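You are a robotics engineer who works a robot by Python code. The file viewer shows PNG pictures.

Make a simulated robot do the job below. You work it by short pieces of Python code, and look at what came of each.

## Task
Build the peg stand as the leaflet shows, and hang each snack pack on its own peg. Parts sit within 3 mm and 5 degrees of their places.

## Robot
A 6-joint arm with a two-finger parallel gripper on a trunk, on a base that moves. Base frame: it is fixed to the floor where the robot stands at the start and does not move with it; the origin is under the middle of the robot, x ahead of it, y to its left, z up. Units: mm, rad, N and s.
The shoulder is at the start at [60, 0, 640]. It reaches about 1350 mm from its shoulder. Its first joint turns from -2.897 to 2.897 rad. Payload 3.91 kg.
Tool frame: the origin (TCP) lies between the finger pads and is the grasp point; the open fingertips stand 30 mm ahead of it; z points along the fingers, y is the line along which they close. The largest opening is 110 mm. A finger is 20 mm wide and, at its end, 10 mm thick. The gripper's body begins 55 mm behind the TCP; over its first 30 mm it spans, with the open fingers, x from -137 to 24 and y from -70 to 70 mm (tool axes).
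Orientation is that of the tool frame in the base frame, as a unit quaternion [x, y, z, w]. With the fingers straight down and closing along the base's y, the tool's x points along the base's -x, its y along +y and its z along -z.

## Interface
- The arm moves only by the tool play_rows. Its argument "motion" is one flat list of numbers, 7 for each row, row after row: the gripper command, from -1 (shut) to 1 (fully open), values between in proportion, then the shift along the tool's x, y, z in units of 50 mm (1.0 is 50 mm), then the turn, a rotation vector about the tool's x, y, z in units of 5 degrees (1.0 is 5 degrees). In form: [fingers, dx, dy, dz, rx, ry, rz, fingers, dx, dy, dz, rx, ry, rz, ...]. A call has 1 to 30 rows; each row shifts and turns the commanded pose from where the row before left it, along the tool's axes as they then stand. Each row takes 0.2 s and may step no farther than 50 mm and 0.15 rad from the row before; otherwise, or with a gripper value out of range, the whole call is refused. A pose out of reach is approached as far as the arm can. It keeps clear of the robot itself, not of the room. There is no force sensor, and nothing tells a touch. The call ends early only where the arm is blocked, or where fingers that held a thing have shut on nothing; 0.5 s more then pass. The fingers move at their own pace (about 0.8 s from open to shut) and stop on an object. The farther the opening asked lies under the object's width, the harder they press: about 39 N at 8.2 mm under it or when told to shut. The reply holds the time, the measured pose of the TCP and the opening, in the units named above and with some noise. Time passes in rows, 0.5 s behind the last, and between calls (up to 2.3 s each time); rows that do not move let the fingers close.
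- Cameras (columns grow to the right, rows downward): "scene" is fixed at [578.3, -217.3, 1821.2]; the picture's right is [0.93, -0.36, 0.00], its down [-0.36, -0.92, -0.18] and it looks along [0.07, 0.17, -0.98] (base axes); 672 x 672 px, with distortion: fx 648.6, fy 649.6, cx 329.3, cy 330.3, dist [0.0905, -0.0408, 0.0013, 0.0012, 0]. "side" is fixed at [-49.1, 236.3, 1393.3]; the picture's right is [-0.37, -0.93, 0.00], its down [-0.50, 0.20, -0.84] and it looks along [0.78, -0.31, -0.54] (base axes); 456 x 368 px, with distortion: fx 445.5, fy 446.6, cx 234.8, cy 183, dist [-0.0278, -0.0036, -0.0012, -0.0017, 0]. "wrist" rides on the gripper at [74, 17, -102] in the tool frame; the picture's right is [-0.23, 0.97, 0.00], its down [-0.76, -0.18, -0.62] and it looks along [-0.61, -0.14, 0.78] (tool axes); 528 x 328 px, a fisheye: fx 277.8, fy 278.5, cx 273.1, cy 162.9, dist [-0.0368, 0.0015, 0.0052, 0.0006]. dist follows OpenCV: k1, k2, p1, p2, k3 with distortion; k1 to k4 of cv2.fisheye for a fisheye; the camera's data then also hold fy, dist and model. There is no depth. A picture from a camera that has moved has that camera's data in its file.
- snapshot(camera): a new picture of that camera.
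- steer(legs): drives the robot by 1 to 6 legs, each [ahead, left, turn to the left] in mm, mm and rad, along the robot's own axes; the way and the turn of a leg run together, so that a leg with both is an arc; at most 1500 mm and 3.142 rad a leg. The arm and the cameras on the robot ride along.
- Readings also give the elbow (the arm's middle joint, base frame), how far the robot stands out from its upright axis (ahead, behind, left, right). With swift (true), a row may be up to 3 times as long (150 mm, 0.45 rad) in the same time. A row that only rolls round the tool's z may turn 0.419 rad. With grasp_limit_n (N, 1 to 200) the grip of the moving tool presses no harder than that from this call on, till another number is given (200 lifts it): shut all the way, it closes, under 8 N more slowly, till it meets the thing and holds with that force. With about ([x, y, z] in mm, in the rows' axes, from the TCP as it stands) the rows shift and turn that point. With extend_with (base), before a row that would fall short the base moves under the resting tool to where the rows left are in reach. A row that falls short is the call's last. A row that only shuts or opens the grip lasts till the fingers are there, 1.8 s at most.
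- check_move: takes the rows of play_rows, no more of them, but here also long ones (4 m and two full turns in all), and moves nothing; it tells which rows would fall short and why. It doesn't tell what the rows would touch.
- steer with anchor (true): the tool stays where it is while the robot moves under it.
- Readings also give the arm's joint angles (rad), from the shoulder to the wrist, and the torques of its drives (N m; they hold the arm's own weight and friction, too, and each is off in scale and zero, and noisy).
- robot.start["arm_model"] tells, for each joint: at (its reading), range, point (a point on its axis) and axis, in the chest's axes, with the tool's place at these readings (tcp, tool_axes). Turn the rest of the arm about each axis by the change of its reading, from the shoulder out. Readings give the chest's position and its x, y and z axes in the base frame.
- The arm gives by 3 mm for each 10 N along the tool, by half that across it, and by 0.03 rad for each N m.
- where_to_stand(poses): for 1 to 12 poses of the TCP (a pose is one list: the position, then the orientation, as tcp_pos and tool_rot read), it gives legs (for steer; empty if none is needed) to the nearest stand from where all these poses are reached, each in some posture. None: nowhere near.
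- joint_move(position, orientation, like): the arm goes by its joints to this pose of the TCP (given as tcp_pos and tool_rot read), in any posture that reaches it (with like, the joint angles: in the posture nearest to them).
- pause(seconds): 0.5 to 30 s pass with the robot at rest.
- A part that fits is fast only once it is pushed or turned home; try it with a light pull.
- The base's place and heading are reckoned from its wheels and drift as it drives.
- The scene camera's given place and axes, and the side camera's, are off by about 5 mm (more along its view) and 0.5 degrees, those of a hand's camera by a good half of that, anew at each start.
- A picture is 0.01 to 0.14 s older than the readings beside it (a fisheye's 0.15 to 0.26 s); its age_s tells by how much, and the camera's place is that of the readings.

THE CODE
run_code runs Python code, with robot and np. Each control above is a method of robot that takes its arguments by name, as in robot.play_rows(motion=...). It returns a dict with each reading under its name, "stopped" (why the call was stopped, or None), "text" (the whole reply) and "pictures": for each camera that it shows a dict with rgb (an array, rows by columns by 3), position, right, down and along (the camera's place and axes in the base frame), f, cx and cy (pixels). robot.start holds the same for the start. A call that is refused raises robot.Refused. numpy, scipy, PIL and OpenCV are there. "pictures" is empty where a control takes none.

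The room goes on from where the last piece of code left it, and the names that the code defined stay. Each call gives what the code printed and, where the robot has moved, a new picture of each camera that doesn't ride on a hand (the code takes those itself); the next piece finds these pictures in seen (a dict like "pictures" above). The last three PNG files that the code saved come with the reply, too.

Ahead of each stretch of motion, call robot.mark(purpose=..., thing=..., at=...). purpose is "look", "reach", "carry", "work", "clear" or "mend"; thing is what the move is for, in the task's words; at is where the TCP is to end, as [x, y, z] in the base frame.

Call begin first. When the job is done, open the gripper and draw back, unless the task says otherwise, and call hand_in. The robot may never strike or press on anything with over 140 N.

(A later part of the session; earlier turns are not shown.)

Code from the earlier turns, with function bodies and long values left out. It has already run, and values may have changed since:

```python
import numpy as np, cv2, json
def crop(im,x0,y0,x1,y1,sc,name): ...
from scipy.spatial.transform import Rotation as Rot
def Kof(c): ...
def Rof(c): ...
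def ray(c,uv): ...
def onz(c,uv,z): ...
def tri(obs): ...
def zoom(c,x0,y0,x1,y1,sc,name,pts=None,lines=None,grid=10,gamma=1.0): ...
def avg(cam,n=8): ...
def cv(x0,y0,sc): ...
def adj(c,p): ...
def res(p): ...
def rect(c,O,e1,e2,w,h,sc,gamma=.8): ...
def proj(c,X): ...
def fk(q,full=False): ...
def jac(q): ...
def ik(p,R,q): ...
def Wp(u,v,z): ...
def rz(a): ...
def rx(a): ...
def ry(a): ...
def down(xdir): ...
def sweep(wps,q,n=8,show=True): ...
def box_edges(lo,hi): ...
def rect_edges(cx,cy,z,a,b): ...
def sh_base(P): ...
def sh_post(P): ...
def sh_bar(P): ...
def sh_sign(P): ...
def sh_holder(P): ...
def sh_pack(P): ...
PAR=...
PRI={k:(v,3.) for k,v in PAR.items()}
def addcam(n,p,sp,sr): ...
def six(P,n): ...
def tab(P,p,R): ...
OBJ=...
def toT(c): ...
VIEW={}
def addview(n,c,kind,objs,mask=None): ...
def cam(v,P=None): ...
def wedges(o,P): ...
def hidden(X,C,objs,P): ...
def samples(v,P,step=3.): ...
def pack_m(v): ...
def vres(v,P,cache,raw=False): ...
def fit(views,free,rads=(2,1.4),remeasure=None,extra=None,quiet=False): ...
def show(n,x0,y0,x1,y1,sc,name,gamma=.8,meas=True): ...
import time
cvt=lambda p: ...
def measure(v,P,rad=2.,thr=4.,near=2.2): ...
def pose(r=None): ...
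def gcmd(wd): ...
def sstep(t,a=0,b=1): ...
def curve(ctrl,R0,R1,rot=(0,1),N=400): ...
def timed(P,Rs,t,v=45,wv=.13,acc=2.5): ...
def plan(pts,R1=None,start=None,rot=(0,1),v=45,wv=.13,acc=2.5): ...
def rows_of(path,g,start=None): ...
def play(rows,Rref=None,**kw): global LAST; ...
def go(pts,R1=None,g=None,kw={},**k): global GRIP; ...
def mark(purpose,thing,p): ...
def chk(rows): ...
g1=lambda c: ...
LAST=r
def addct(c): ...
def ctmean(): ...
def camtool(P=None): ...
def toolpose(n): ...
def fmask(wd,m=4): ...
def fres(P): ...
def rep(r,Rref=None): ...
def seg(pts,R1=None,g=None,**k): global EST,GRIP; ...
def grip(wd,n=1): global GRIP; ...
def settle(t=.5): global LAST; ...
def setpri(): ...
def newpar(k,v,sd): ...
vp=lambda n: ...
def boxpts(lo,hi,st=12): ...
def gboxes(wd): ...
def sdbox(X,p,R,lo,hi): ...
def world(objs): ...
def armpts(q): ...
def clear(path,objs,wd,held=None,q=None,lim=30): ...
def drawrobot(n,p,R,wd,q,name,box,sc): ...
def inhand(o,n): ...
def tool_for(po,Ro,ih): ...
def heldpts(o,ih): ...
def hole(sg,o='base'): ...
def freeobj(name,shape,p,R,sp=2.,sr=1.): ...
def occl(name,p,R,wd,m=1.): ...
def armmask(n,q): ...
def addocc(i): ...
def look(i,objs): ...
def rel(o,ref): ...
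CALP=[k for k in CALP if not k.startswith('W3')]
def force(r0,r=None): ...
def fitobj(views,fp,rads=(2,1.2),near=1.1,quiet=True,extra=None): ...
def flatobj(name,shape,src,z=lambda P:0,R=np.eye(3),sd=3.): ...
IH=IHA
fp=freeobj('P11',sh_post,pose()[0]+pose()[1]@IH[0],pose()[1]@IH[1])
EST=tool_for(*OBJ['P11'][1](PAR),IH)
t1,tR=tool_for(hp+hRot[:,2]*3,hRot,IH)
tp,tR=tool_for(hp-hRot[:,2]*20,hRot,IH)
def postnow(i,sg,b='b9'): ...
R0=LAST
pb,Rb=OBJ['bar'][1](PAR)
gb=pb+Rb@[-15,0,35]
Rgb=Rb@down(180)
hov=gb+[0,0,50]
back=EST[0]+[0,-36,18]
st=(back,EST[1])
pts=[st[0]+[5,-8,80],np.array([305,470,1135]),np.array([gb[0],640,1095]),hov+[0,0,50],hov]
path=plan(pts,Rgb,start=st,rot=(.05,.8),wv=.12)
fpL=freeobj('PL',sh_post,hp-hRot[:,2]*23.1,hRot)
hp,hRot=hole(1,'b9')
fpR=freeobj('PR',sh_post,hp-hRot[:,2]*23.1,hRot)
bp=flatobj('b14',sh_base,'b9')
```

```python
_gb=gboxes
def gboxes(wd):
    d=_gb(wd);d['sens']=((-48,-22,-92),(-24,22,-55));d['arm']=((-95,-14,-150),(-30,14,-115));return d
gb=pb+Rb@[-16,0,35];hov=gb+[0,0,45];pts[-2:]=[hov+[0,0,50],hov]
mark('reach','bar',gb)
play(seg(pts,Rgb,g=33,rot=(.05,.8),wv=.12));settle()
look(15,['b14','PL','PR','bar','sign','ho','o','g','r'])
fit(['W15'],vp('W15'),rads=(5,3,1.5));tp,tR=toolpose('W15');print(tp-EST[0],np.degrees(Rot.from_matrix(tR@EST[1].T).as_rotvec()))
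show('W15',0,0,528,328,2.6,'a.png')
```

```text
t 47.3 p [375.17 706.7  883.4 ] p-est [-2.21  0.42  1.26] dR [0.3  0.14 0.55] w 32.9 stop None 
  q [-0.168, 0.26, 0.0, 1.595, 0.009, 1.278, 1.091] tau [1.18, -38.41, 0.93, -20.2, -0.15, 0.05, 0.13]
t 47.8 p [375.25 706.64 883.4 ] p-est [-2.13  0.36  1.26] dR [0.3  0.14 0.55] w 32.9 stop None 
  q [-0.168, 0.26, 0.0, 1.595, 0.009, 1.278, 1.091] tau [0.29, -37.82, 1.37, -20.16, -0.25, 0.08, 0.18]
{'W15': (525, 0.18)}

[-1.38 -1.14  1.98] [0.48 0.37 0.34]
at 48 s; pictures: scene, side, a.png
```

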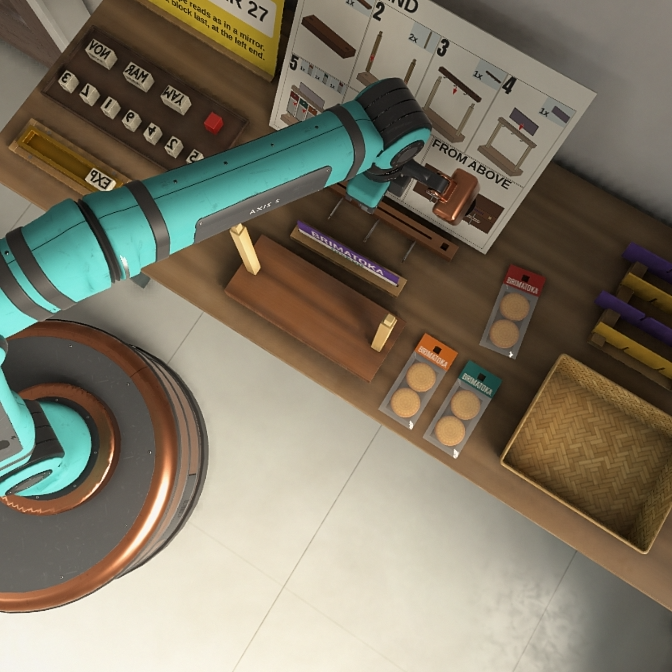

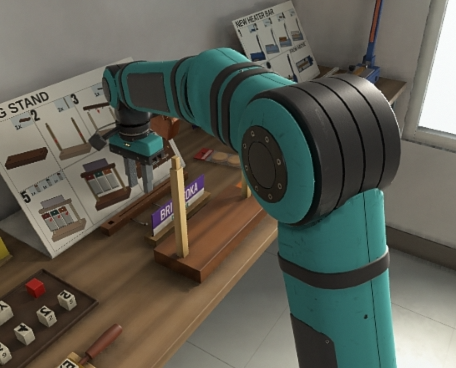

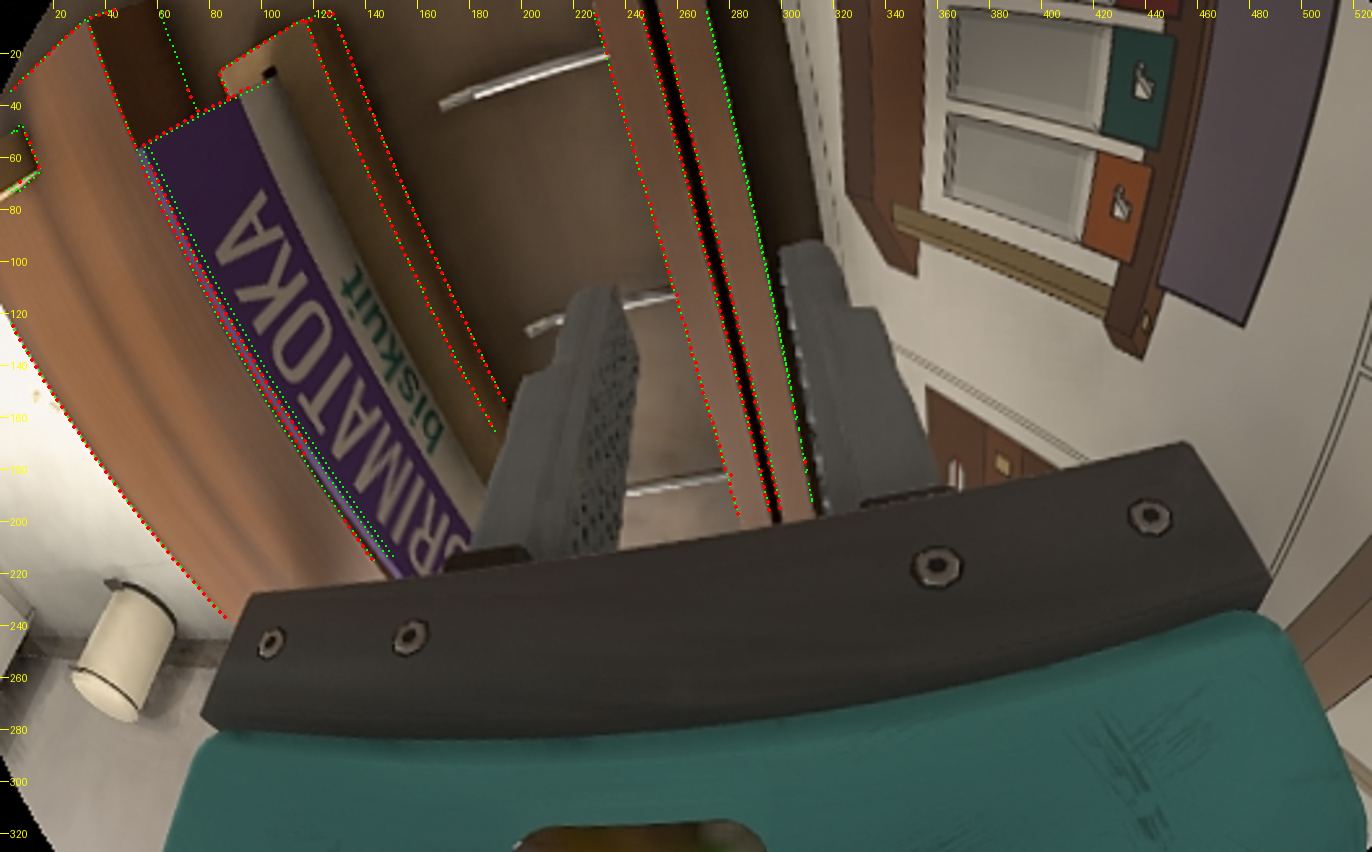

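```python
newpar('sign_l',0,3);OBJ['sign']=(sh_sign,lambda P:tab(P,(P['sign_u'],P['sign_v'],P['sz']),rz(P['sign_a'])@rx(P['sign_l'])))
newpar('ho_a',1,2);OBJ['ho']=(sh_holder,lambda P:tab(P,(P['ho_u'],P['ho_v'],0),rz(P['ho_a'])))
PAR['sT']=3.;PAR['sign_l']=2.;OBJ['b14']=OBJ['b9']
CAL=['S0','D0','W0','W1','W2','S3','D3','W9','W10','W15','S14','D14']
CALP=list(dict.fromkeys(CALP+vp('W9')+vp('W10')+vp('W15')+['b9_u','b9_v','b9_a','A2_u','A2_v','A2_a','sign_l','ho_a']+fpL+fpR))
t0=time.time();fit(CAL,CALP,rads=(2.,1.3),remeasure=['S0','D0','W0','W1','W2','W9','W10','W15'],extra=fres);print(time.time()-t0)
print(rel('PL',hole(-1,'b14')),rel('PR',hole(1,'b14')))
tp,tR=toolpose('W15');print(tp-EST[0],np.degrees(Rot.from_matrix(tR@EST[1].T).as_rotvec()))
zoom(VIEW['W15']['c'],155,0,275,60,12,'a.png',gamma=.7);zoom(VIEW['W9']['c'],40,175,160,235,12,'b.png',gamma=.7);zoom(VIEW['D0']['c'],115,205,160,235,24,'c.png',gamma=.7,grid=5)
```

```text
{'S0': (997, 0.09), 'D0': (568, 0.12), 'W0': (494, 0.1), 'W1': (573, 0.13), 'W2': (639, 0.15), 'S3': (26, 0.13), 'D3': (83, 0.1), 'W9': (396, 0.12), 'W10': (425, 0.16), 'W15': (514, 0.18), 'S14': (331, 0.12), 'D14': (197, 0.11)}
zt 800.72±0.54, bL 269.83±0.33, bW 109.17±0.14, bH 31.64±0.09, sp 229.56±0.28, bh 17.77±0.03, pw 15.49±0.03, tw 9.53±0.06, pL 208.91±0.31, tL 20.07±0.15, rL 269.65±0.37, rW 24.39±0.12, rH 19.33±0.15, rh 10.71±0.13, slL 181.36±0.40, slW 3.72±0.07, sL 182.00±0.46, sT 2.59±0.05, sH 60.16±2.93, hL 200.01±0.34, hW 31.82±0.07, hH 15.55±0.07, kh 10.70±0.11, kt 14.11±0.11, kc 34.98±3.00, kW 60.06±0.11, kL 143.09±0.21, kz 6.00±0.27, sz 68.47±0.12, base_u 384.36±0.27, base_v 512.98±0.31, base_a 0.01±0.08, A_u 162.45±0.31, A_v 464.36±0.40, A_a -0.83±0.08, B_u 207.98±0.30, B_v 455.25±0.38, B_a -2.30±0.08, bar_u 393.08±0.37, bar_v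 707.28±0.38, bar_a -0.46±0.08, sign_u 386.22±0.35, sign_v 607.66±0.33, sign_a 1.29±0.09, ho_u 385.19±0.32, ho_v 610.73±0.32, o_u 582.64±0.42, o_v 557.58±0.47, o_a -0.85±0.10, g_u 662.65±0.50, g_v 556.35±0.56, g_a -1.00±0.11, r_u 644.10±0.56, r_v 731.69±0.61, r_a 8.75±0.11, tx 0.20±0.06, ty 0.39±0.06, S0 6.24±1.28, S1 1.20±1.22, S2 1.37±1.21, S3 0.02±0.07, S4 0.32±0.07, S5 -0.05±0.08, D0 5.35±1.02, D1 -1.60±1.15, D2 1.20±1.17, D3 -0.04±0.06, D4 0.02±0.06, D5 -0.03±0.08, H0 0.22±0.23, H1 1.46±0.25, H2 -0.32±0.56, H3 -0.10±0.07, H4 0.51±0.07, H5 0.42±0.07, fo 1.20±0.21, fx 9.85±0.14, fw0 37.57±0.23, fw1 110.37±0.23, B2_u 207.77±0.31, B2_v 454.94±1.00, B2_a -2.47±0.10, P3.0 0.33±0.41, P3.1 0.76±0.39, P3.2 -1.03±0.54, P3.3 -0.41±0.08, P3.4 0.41±0.10, P3.5 0.06±0.27, b9_u 384.34±0.28, b9_v 512.03±0.31, b9_a -0.45±0.08, A2_u 162.71±0.34, A2_v 464.54±1.00, A2_a -0.97±0.10, sign_l 2.88±0.11, ho_a 1.13±0.08, PL.0 -0.04±0.27, PL.1 0.12±0.31, PL.2 -0.38±0.57, PL.3 -0.27±0.08, PL.4 0.20±0.08, PL.5 -0.45±0.37, PR.0 0.04±0.37, PR.1 0.06±0.43, PR.2 -0.92±0.58, PR.3 -0.33±0.15, PR.4 0.26±0.11, PR.5 -0.26±0.57
18.64887285232544
(array([  0.  ,  -0.13, -23.03]), array([-0.2 ,  0.07, -0.56])) (array([ -0.03,  -0.63, -23.08]), array([-0.25,  0.13, -0.37]))
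[-1.63 -0.62  2.78] [0.52 0.22 0.46]
at 48 s; pictures: a.png, b.png, c.png
```

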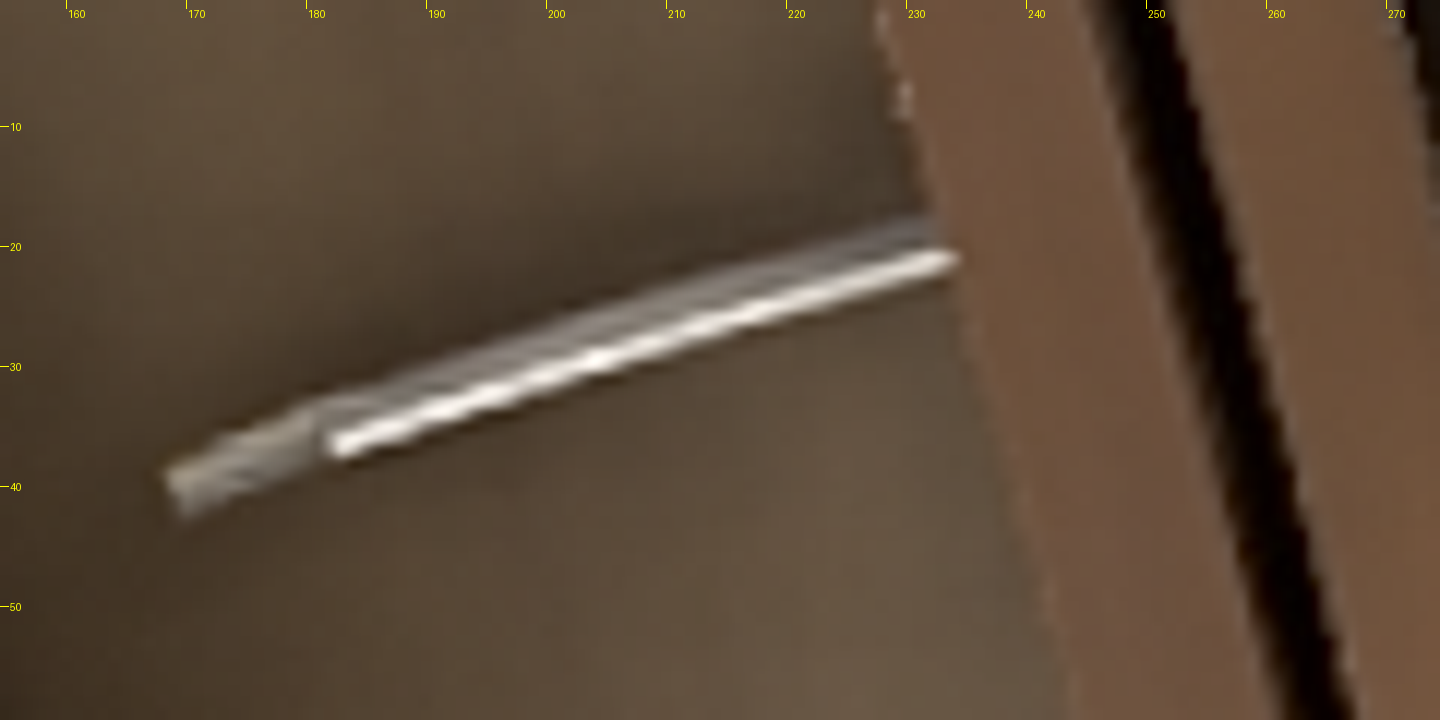

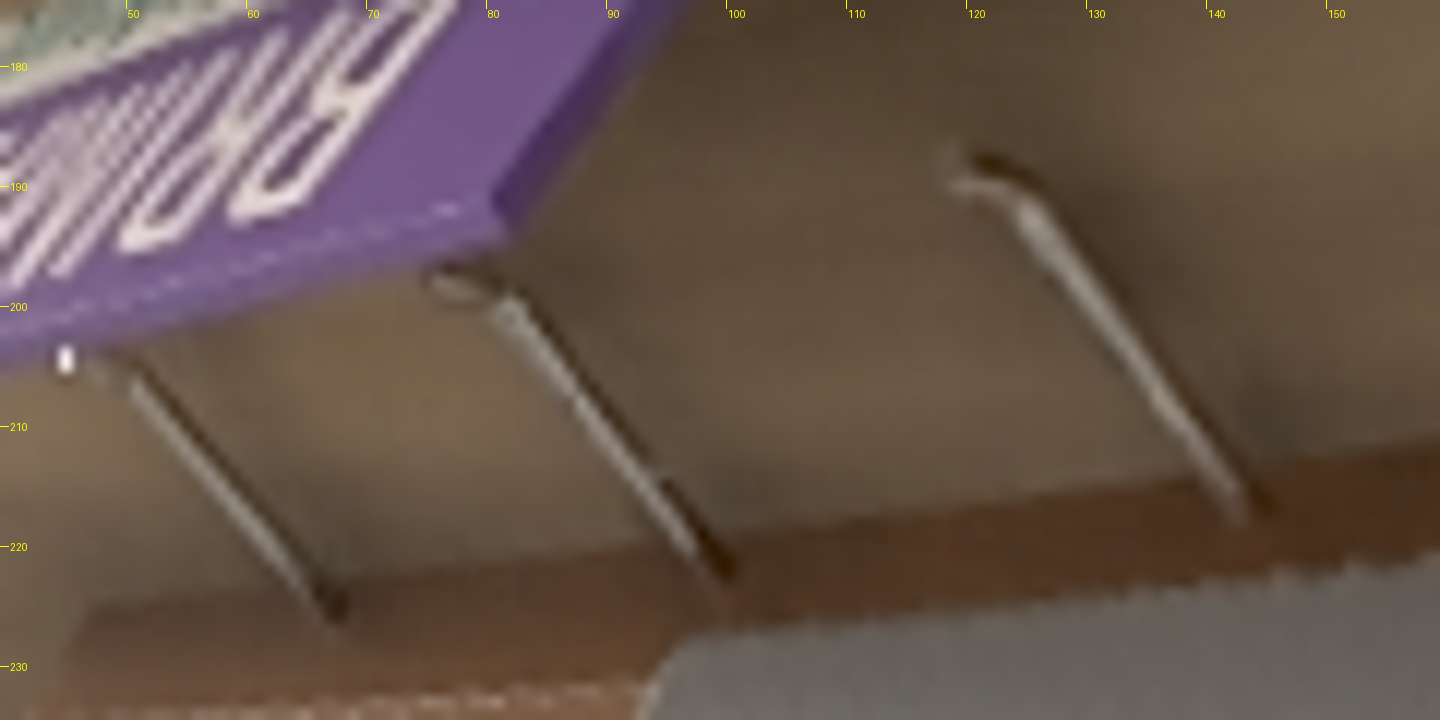

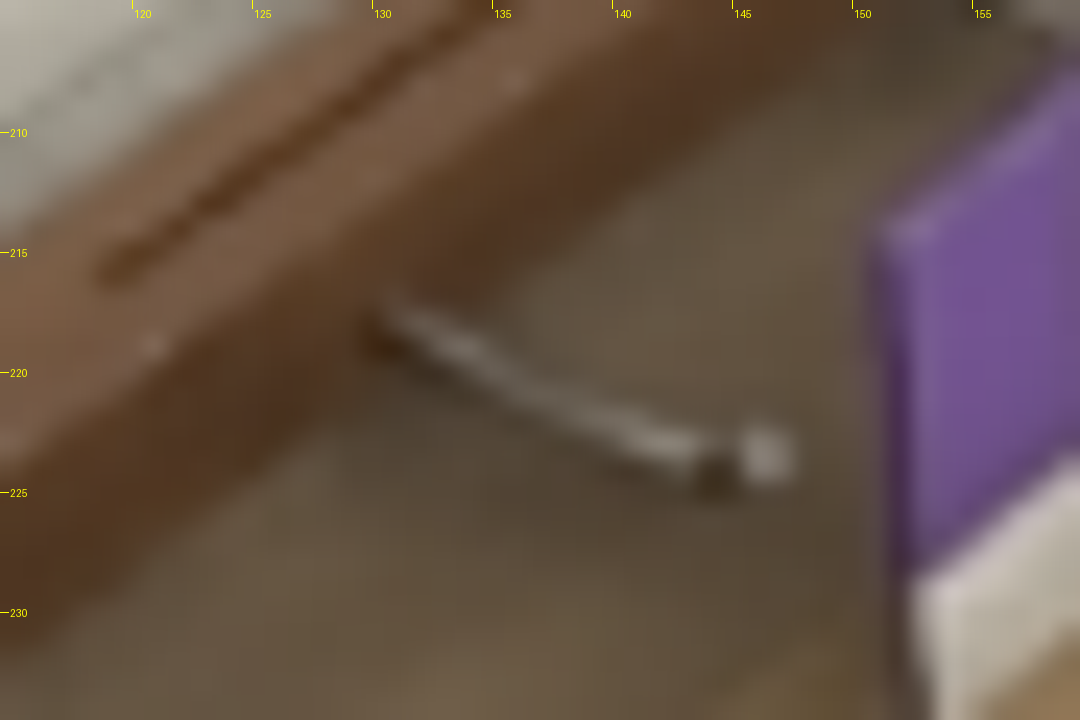

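```python
pb,Rb=OBJ['bar'][1](PAR);z1=cv(155,0,12);z2=cv(40,175,12);z3=cv(115,205,24)
for nm,o in {'tip':[('W15',z1(176,492)),('W9',z2(955,168)),('D0',z3(770,455))],'bend':[('W15',z1(325,427)),('W9',z2(1030,195))],'root':[('W9',z2(1255,510)),('D0',z3(385,322))],'root2':[('W9',z2(1255,510)),('W15',z1(950,240))]}.items():
    X,r_=tri([(cam(n),uv) for n,uv in o]);print(nm,Rb.T@(X-pb),np.round(r_,2))
EST=toolpose('W15');gb=pb+Rb@[-16,-.5,35];Rgb=Rb@down(180)
mark('reach','bar',gb)
play(seg([gb+[0,0,25],gb],Rgb,v=14)+grip(33));R0=LAST
play(grip(0));settle()
brp=flatobj('bar2',sh_bar,'bar',sd=1.)
look(16,['b9','PL','PR','bar2','sign','ho'])
fit(['W16'],vp('W16'),rads=(6,3));fit(['W16','S16','D16'],vp('W16')+brp,rads=(2,1.4))
IHB=inhand('bar2','W16');print(IHB[0],IHB[1]*100,toolpose('W16')[0]-EST[0])
show('W16',0,0,528,328,2.6,'a.png')
```

```text
tip [-69.79 -57.87  10.4 ] [0.22 0.68 0.48]
bend [-70.11 -49.96   5.36] [0.49 0.49]
root [-66.62  -8.86   2.57] [0.5 0.5]
root2 [-69.96 -13.06   5.88] [0.68 0.68]
t 49.5 p [375.39 707.66 833.2 ] p-est [-1.92  0.88 -3.11] dR [-0.25 -0.29  0.08] w 32.9 stop None 
  q [-0.168, 0.283, 0.0, 1.656, 0.002, 1.199, 1.103] tau [1.24, -38.29, 0.96, -19.4, -0.14, -0.01, 0.1]
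t 50.1 p [374.47 707.6  833.6 ] p-est [-2.84  0.82 -2.71] dR [-0.35 -0.34  0.08] w 22.9 stop None 
  q [-0.169, 0.284, 0.0, 1.655, 0.0, 1.199, 1.105] tau [0.27, -39.42, 0.76, -21.3, -0.09, 0.09, 0.05]
t 50.6 p [374.47 707.6  833.7 ] p-est [-2.84  0.82 -2.61] dR [-0.35 -0.34  0.08] w 22.9 stop None 
  q [-0.169, 0.284, 0.0, 1.655, 0.002, 1.201, 1.105] tau [0.44, -39.48, 0.81, -20.13, -0.09, 0.1, 0.16]
{'W16': (476, 0.22)}

{'W16': (434, 0.19), 'S16': (421, 0.1), 'D16': (287, 0.16)}
bar2_u 392.67±0.09, bar2_v 707.12±0.06, bar2_a -0.50±0.04
[-17.12  -0.26  33.69] [[-100.      0.17   -0.06]
 [   0.17  100.     -0.08]
 [   0.06   -0.08 -100.  ]] [-1.55  0.68 -1.31]
at 51 s; pictures: scene, side, a.png
```

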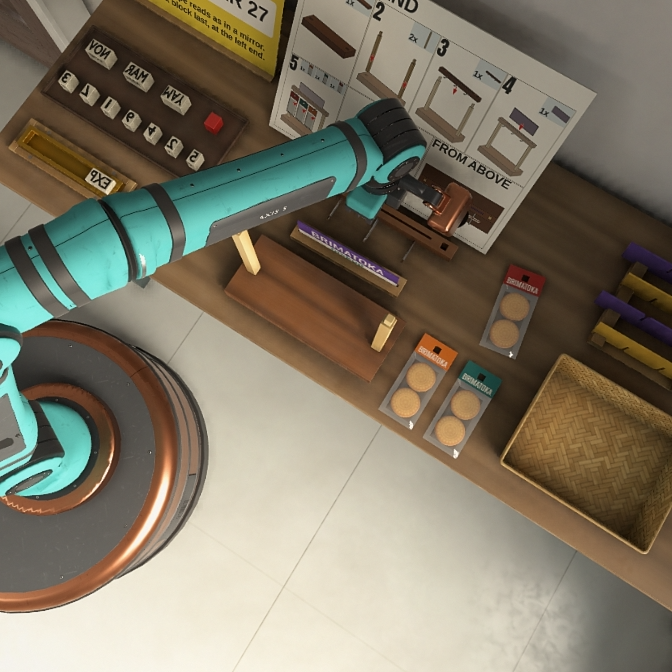

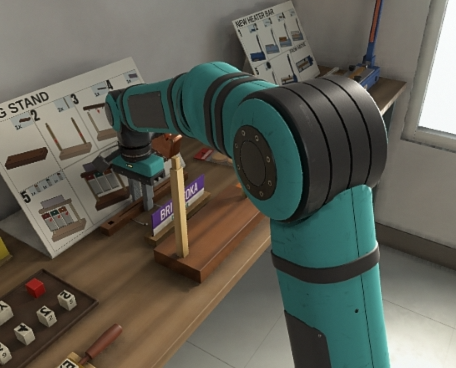

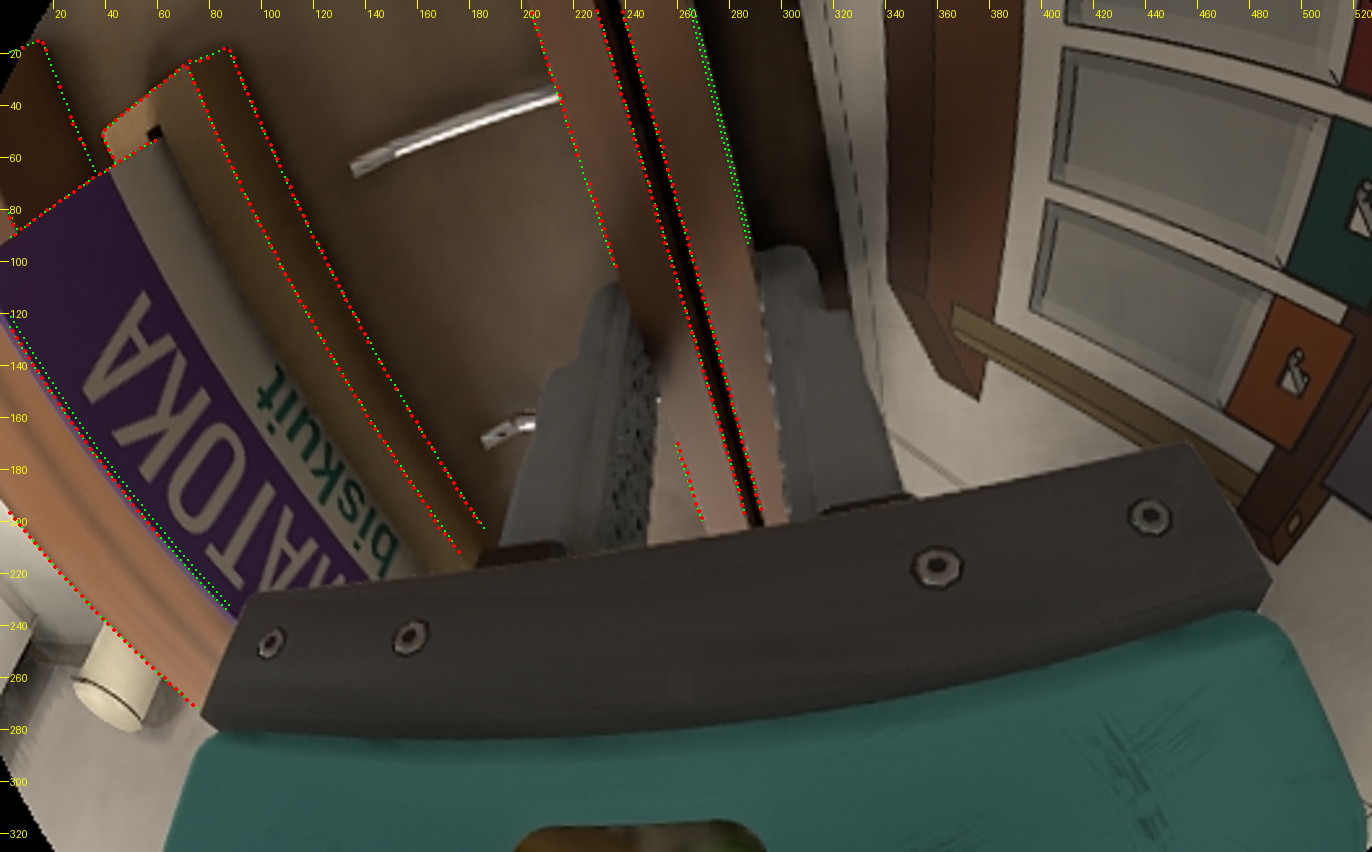

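```python
def top(o,dz=0):
    p,R=OBJ[o][1](PAR);return p+R[:,2]*(PAR['pL']+PAR['tL']+dz)
def barseat():
    a_,b_=top('PL'),top('PR');x=(b_-a_)/np.linalg.norm(b_-a_);z=hole(1,'b9')[1][:,2];z=z-x*(x@z);z/=np.linalg.norm(z);return (a_+b_)/2,np.array([x,np.cross(z,x),z]).T
print(top('PL'),top('PR'),np.linalg.norm(top('PL')-top('PR')))
IH=IHB;EST=toolpose('W16');sp_,sR=barseat();tp,tR=tool_for(sp_+[0,0,6],sR,IH)
pts=[EST[0]+[0,-3,90],np.array([372,640,1110]),tp+[0,15,50],tp]
path=plan(pts,tR,start=EST,v=40)
clear(path,['b9','PR','PL','sign','ho'],23,heldpts('bar2',IH),lim=45)
mark('carry','bar',tp)
play(seg(pts,tR,v=40));settle()
fp=freeobj('B17',sh_bar,pose()[0]+pose()[1]@IH[0],pose()[1]@IH[1],1.5,.3)
look(17,['b9','B17','PL','PR','sign','ho'])
show('S17',200,190,430,360,6,'a.png');show('D17',140,80,290,200,9,'b.png');show('W17',0,0,528,328,2.6,'c.png')
```

```text
[ 271.47  512.77 1038.95] [ 501.22  510.69 1037.34] 229.76560042145442
rows 12 margin 0.37 step 0.07 [-0.02 -0.04  0.    1.6   0.01  1.58  0.96] [((6.0, 1.0), ('held', 'PL1')), ((6.0, 1.0), ('held', 'PR1')), ((11.1, 0.03), ('held', 'table')), ((12.9, 0.03), ('f+', 'leaflet')), ((15.8, 0.03), ('f+', 'table')), ((15.8, 0.03), ('f-', 'table')), ((15.8, 0.03), ('held', 'ho0')), ((18.4, 0.03), ('held', 'leaflet')), ((20.4, 0.03), ('F+', 'leaflet')), ((20.5, 0.03), ('body', 'leaflet')), ((24.9, 0.03), ('cop', 'leaflet')), ((26.0, 1.0), ('held', 'PL0')), ((26.0, 1.0), ('held', 'PR0')), ((26.3, 0.17), ('held', 'sign0'))]
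t 53.6 p [ 370.23  513.59 1077.5 ] p-est [ 0.78  1.5  -0.45] dR [-0.2  -0.27  0.23] w 22.9 stop None 
  q [-0.021, -0.04, 0.0, 1.602, 0.002, 1.578, 0.956] tau [1.49, -21.32, 0.67, -21.11, -0.13, -0.08, 0.15]
t 54.1 p [ 370.43  513.69 1077.2 ] p-est [ 0.98  1.6  -0.75] dR [-0.2  -0.27  0.23] w 22.9 stop None 
  q [-0.021, -0.04, 0.0, 1.602, 0.002, 1.578, 0.956] tau [0.98, -21.38, 0.94, -20.77, -0.25, 0.08, 0.13]
at 54 s; pictures: scene, side, a.png, b.png, c.png
```

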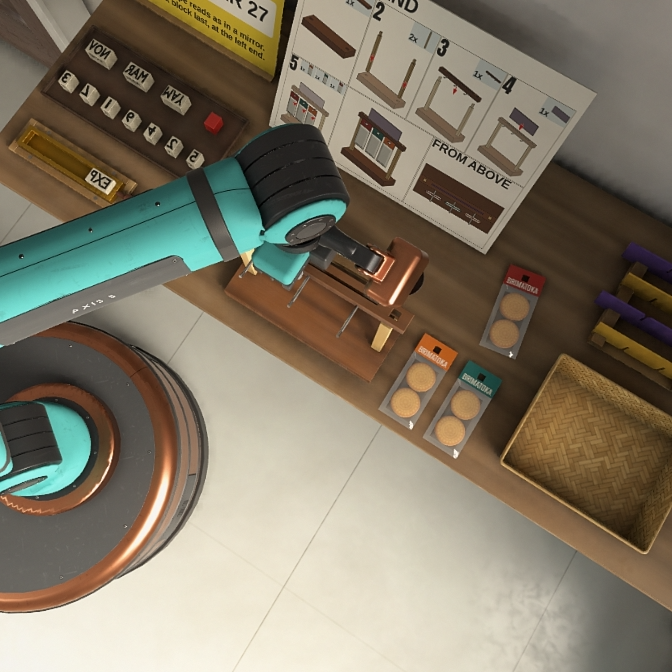

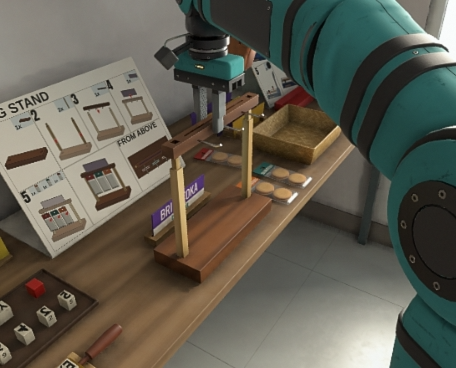

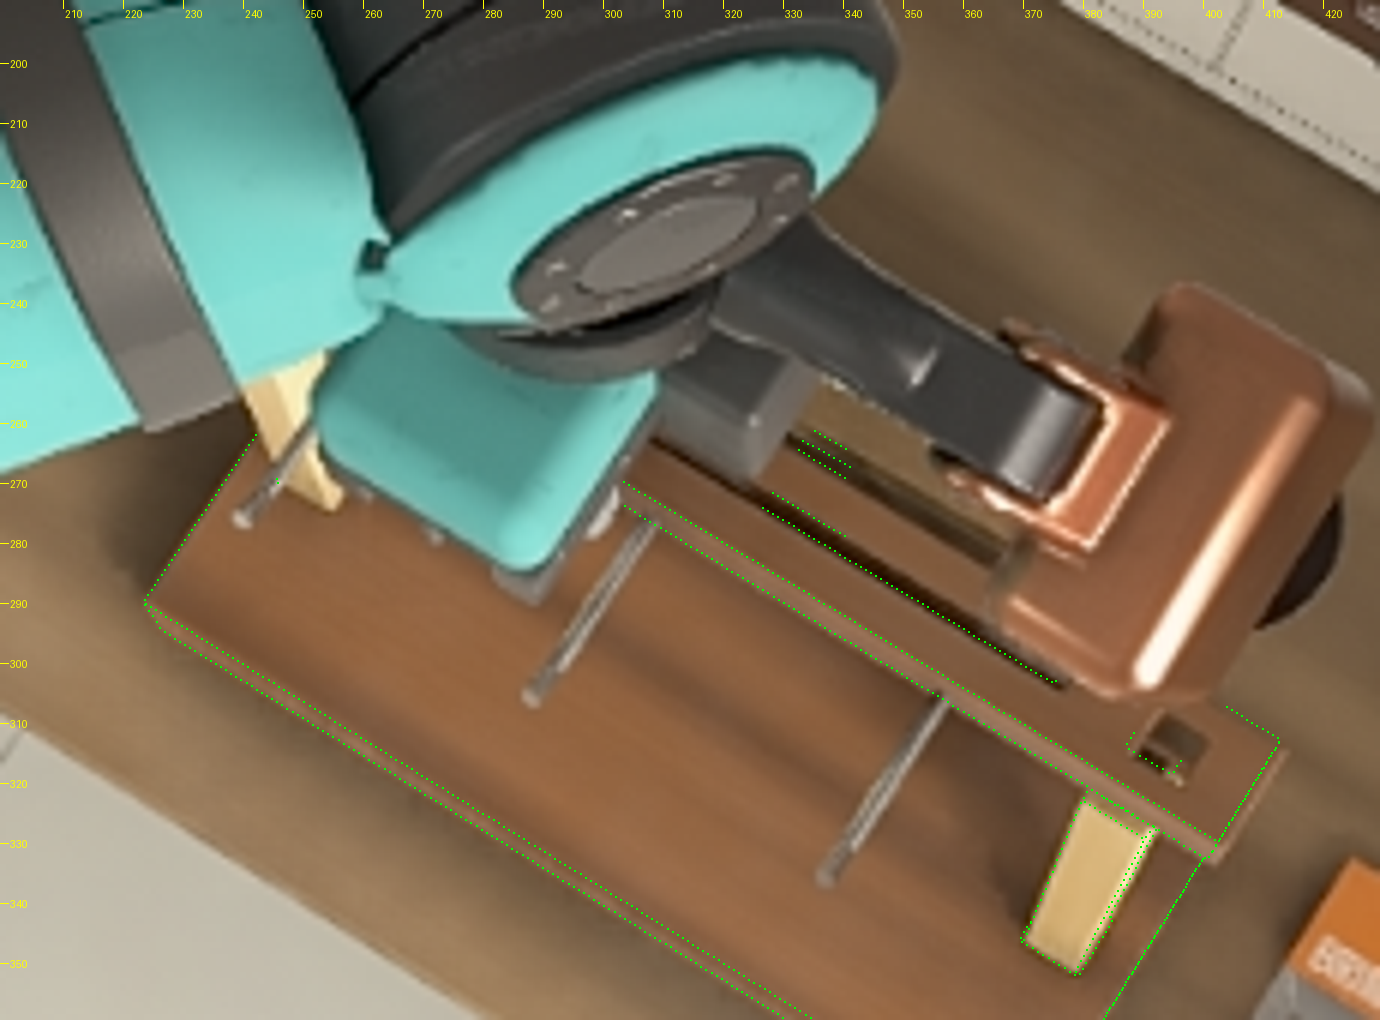

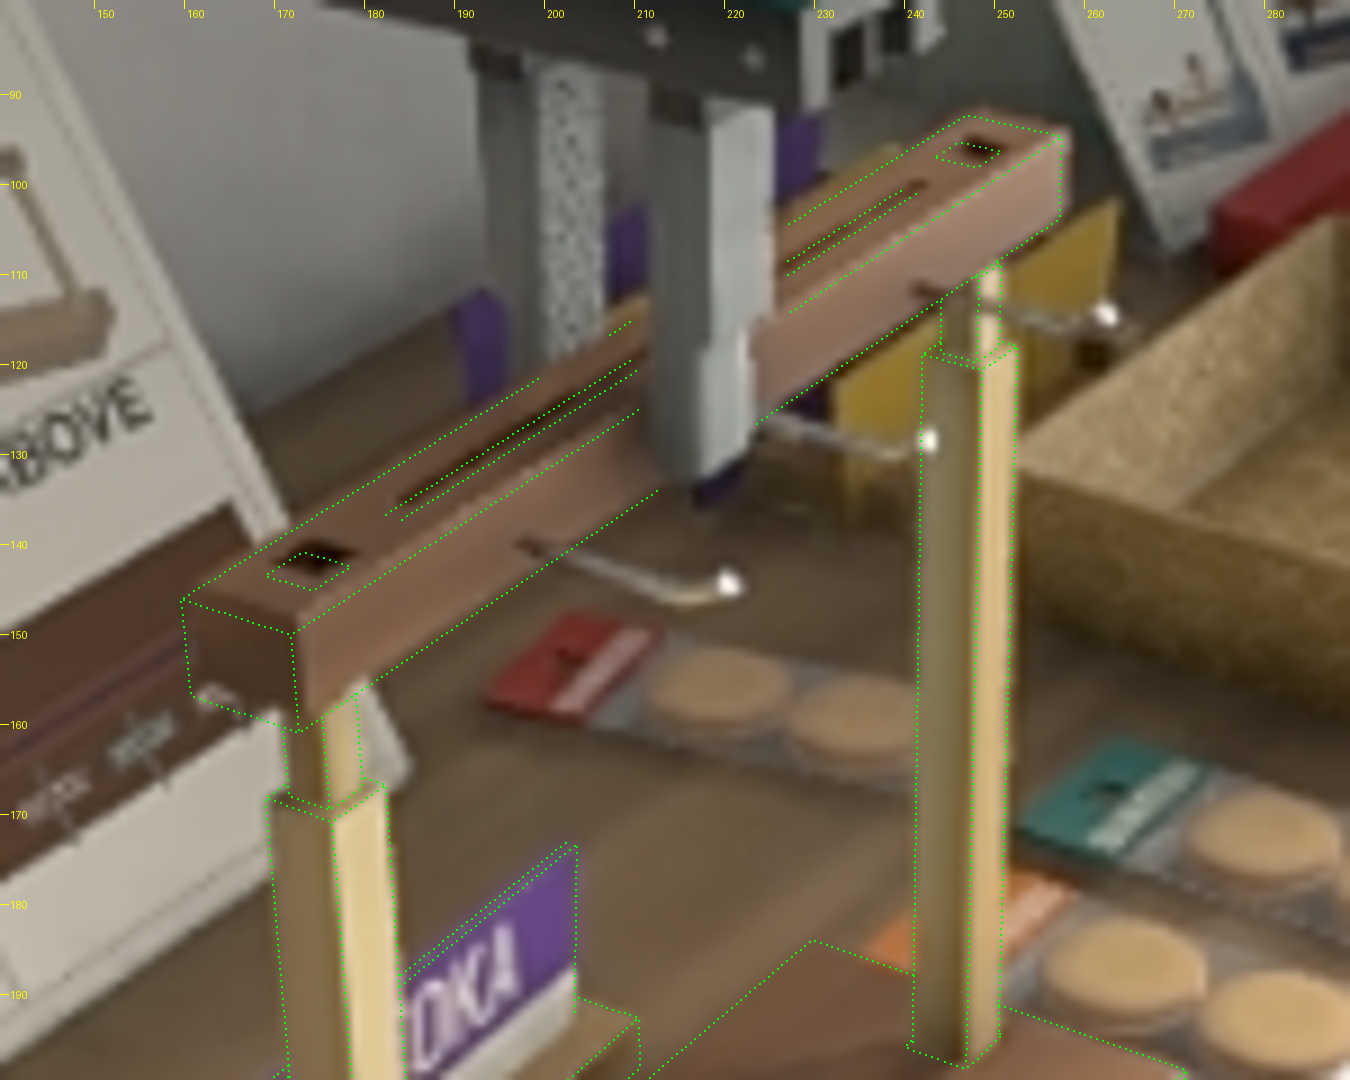

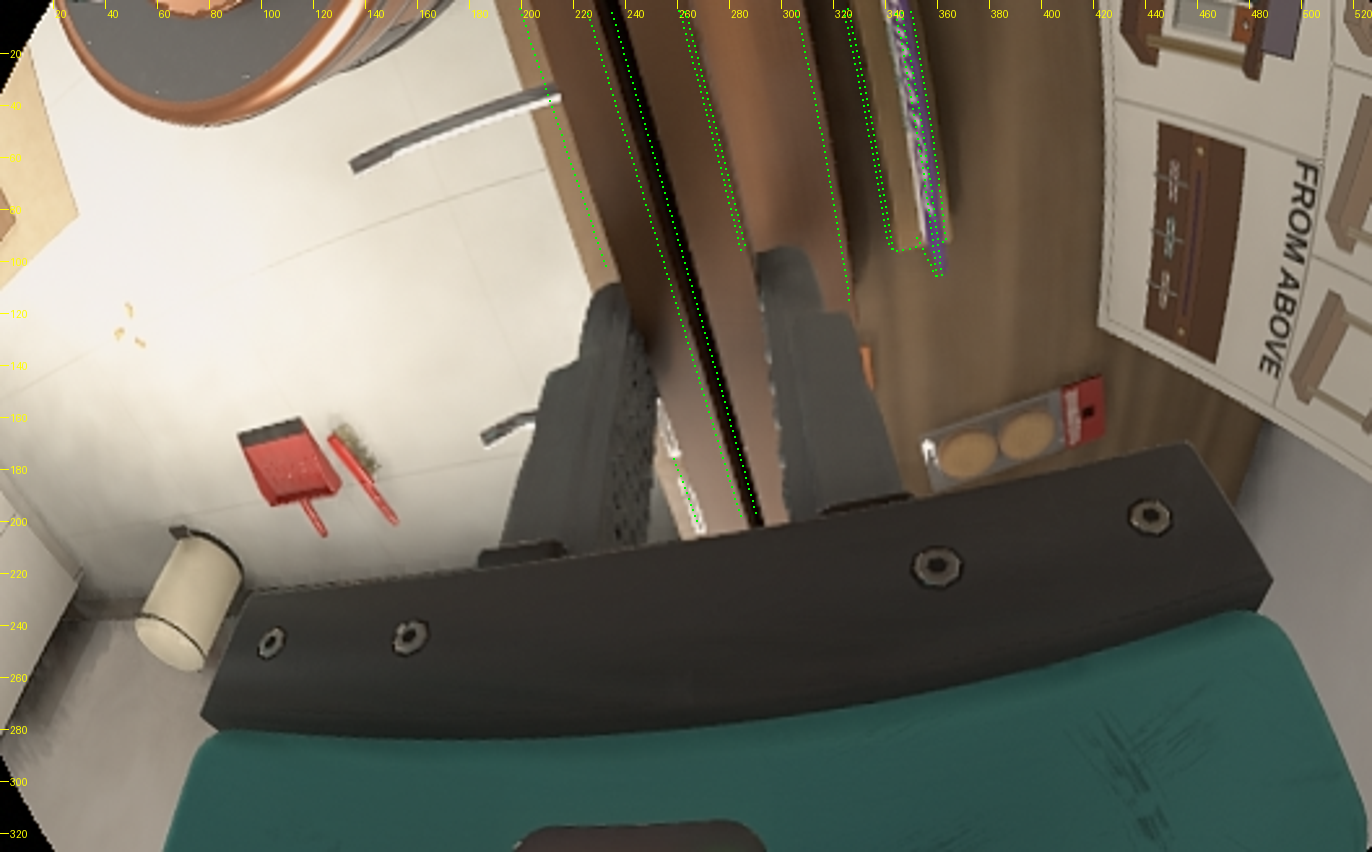

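```python
v=VIEW['S17'];v['objs']=['b9','B17','PL','PR'];zz=cv(200,190,6)
v['mask']=[[tuple(map(int,zz(*p))) for p in [(0,0),(0,480),(310,470),(530,615),(630,520),(660,440),(760,490),(830,400),(1000,540),(985,630),(1110,708),(1215,700),(1380,560),(1380,0)]]]
for n in('S17','D17'):VIEW[n]['skip']=['b9','PL','PR','sign','ho']
PAR['B17.0']=2.;PAR['B17.2']=1.
fitobj(['S17','D17'],fp,rads=(1.6,1.2,1.1,1.1),near=1.3,quiet=False)
def barerr(o):
    p,R=OBJ[o][1](PAR)
    for sg,k in((-1,'PL'),(1,'PR')):print(k,p+R@[sg*PAR['sp']/2,0,0]-top(k))
    print(rel(o,barseat()))
barerr('B17')
show('S17',340,285,425,360,14,'a.png');show('D17',150,80,270,180,11,'b.png')
```

```text
{'S17': (134, 0.21), 'D17': (111, 0.17)}
B17.0 2.34±0.13, B17.1 -0.61±0.09, B17.2 1.44±0.10, B17.3 -0.09±0.22, B17.4 0.24±0.04, B17.5 -0.13±0.04
{'S17': (142, 0.22), 'D17': (105, 0.16)}
B17.0 2.51±0.09, B17.1 -0.52±0.09, B17.2 1.35±0.09, B17.3 -0.04±0.21, B17.4 0.22±0.04, B17.5 -0.19±0.04
{'S17': (136, 0.22), 'D17': (110, 0.16)}
B17.0 2.40±0.12, B17.1 -0.55±0.09, B17.2 1.39±0.10, B17.3 -0.01±0.21, B17.4 0.23±0.04, B17.5 -0.20±0.04
{'S17': (137, 0.22), 'D17': (110, 0.16)}
B17.0 2.40±0.12, B17.1 -0.55±0.09, B17.2 1.40±0.10, B17.3 -0.02±0.21, B17.4 0.23±0.04, B17.5 -0.20±0.04
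PL [3.64 0.93 6.66]
PR [3.44 1.07 6.8 ]
(array([3.48, 1.06, 6.75]), array([-0.21, -0.04,  0.03]))
at 54 s; pictures: a.png, b.png
```

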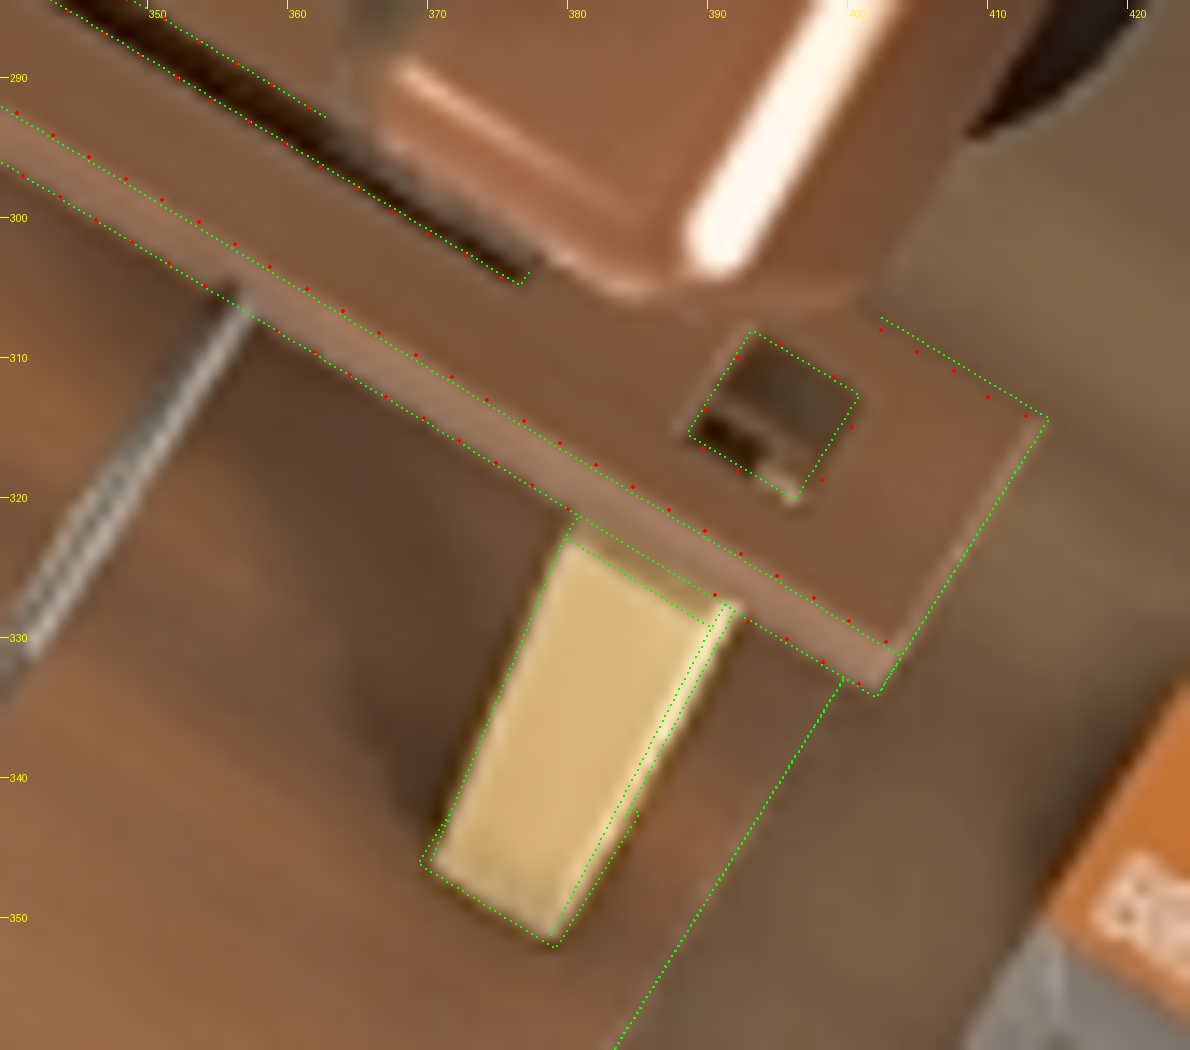

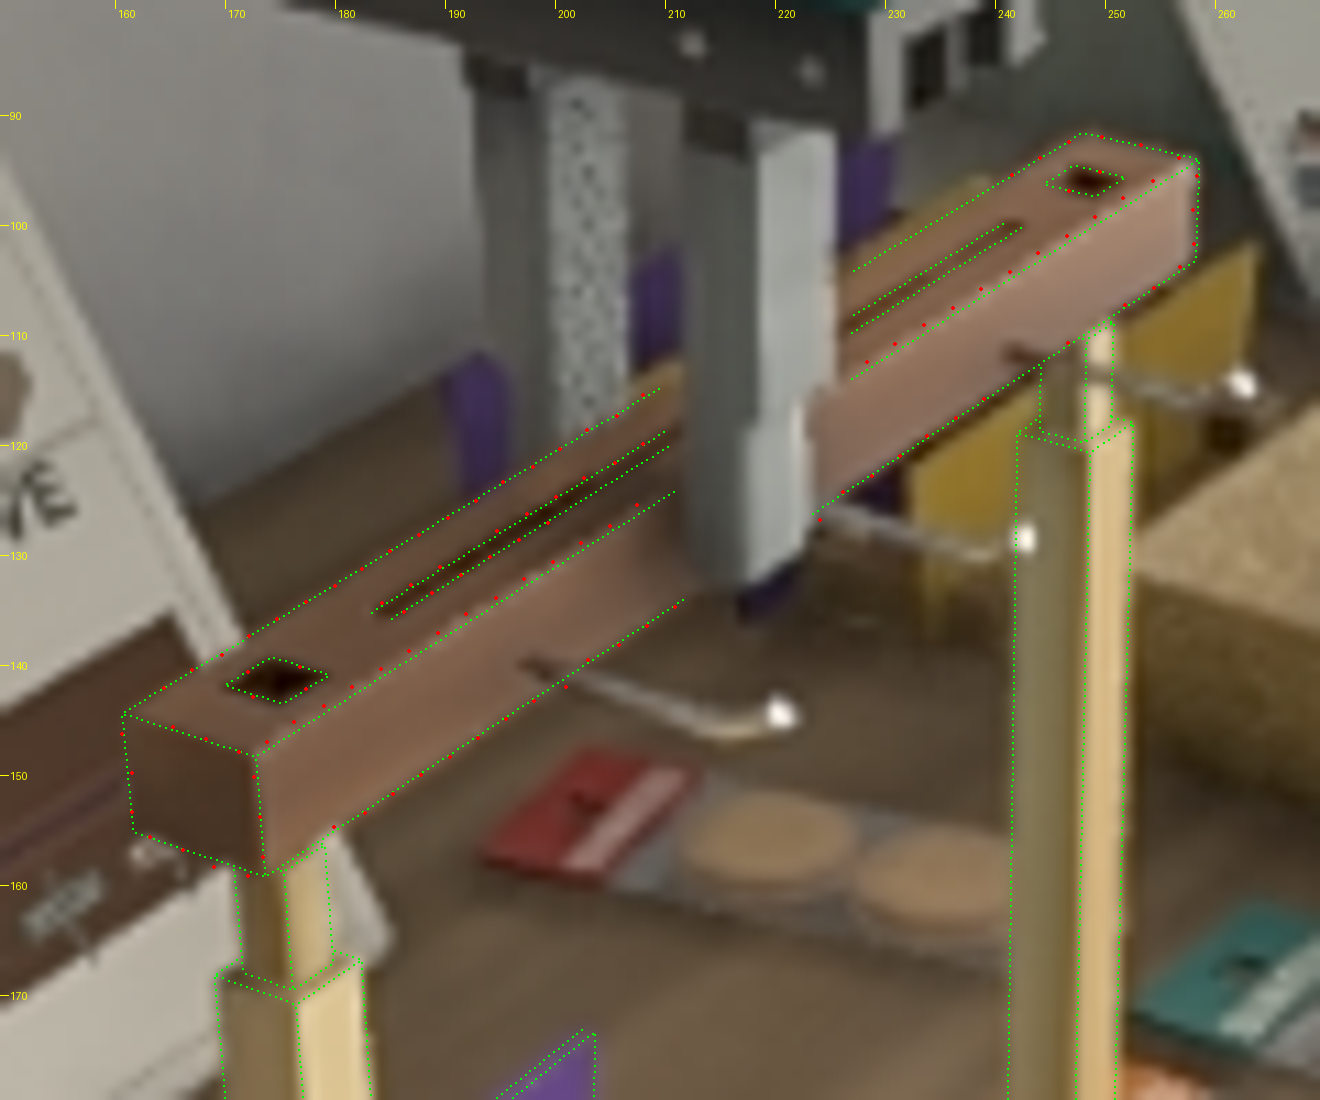

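```python
MS17=VIEW['S17']['mask']
EST=tool_for(*OBJ['B17'][1](PAR),IH);sp_,sR=barseat();tp,tR=tool_for(sp_+sR[:,2]*2,sR,IH)
mark('carry','bar',tp)
play(seg([tp],tR,v=4,acc=1));settle()
def barnow(i,p,R):
    fp=freeobj(f'B{i}',sh_bar,p,R,1.5,.3);look(i,['b9',f'B{i}','PL','PR','sign','ho'])
    v=VIEW[f'S{i}'];v['objs']=['b9',f'B{i}','PL','PR'];sh=proj(cam('S17'),pose()[0]+[100,0,100])[0]-proj(cam('S17'),[470.4,513.7,1177.2])[0];v['mask']=[(np.array(MS17[0])+sh).astype(int).tolist()]
    for n in(f'S{i}',f'D{i}'):VIEW[n]['skip']=['b9','PL','PR','sign','ho']
    fitobj([f'S{i}',f'D{i}'],fp,rads=(1.6,1.2,1.1),near=1.3);barerr(f'B{i}')
    show(f'S{i}',340,285,425,360,14,'a.png');show(f'D{i}',150,80,270,190,10,'b.png')
barnow(18,sp_+sR[:,2]*2,sR)
```

```text
t 54.9 p [ 366.57  512.21 1072.7 ] p-est [-2.89  0.13 -1.25] dR [-0.2  -0.27  0.23] w 22.9 stop None 
  q [-0.024, -0.045, 0.0, 1.616, 0.002, 1.569, 0.96] tau [-0.18, -21.07, 1.26, -20.28, -0.24, 0.02, 0.11]
t 55.4 p [ 366.49  512.27 1072.6 ] p-est [-2.97  0.19 -1.35] dR [-0.2  -0.27  0.23] w 22.9 stop None 
  q [-0.024, -0.045, 0.0, 1.616, 0.002, 1.569, 0.96] tau [-0.34, -20.89, 0.93, -21.24, -0.11, -0.02, 0.15]
PL [ 0.19 -0.24  2.01]
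PR [-0.02 -0.36  2.31]
(array([ 0.07, -0.29,  2.16]), array([-0.04, -0.08, -0.03]))
at 55 s; pictures: scene, side, a.png, b.png
```

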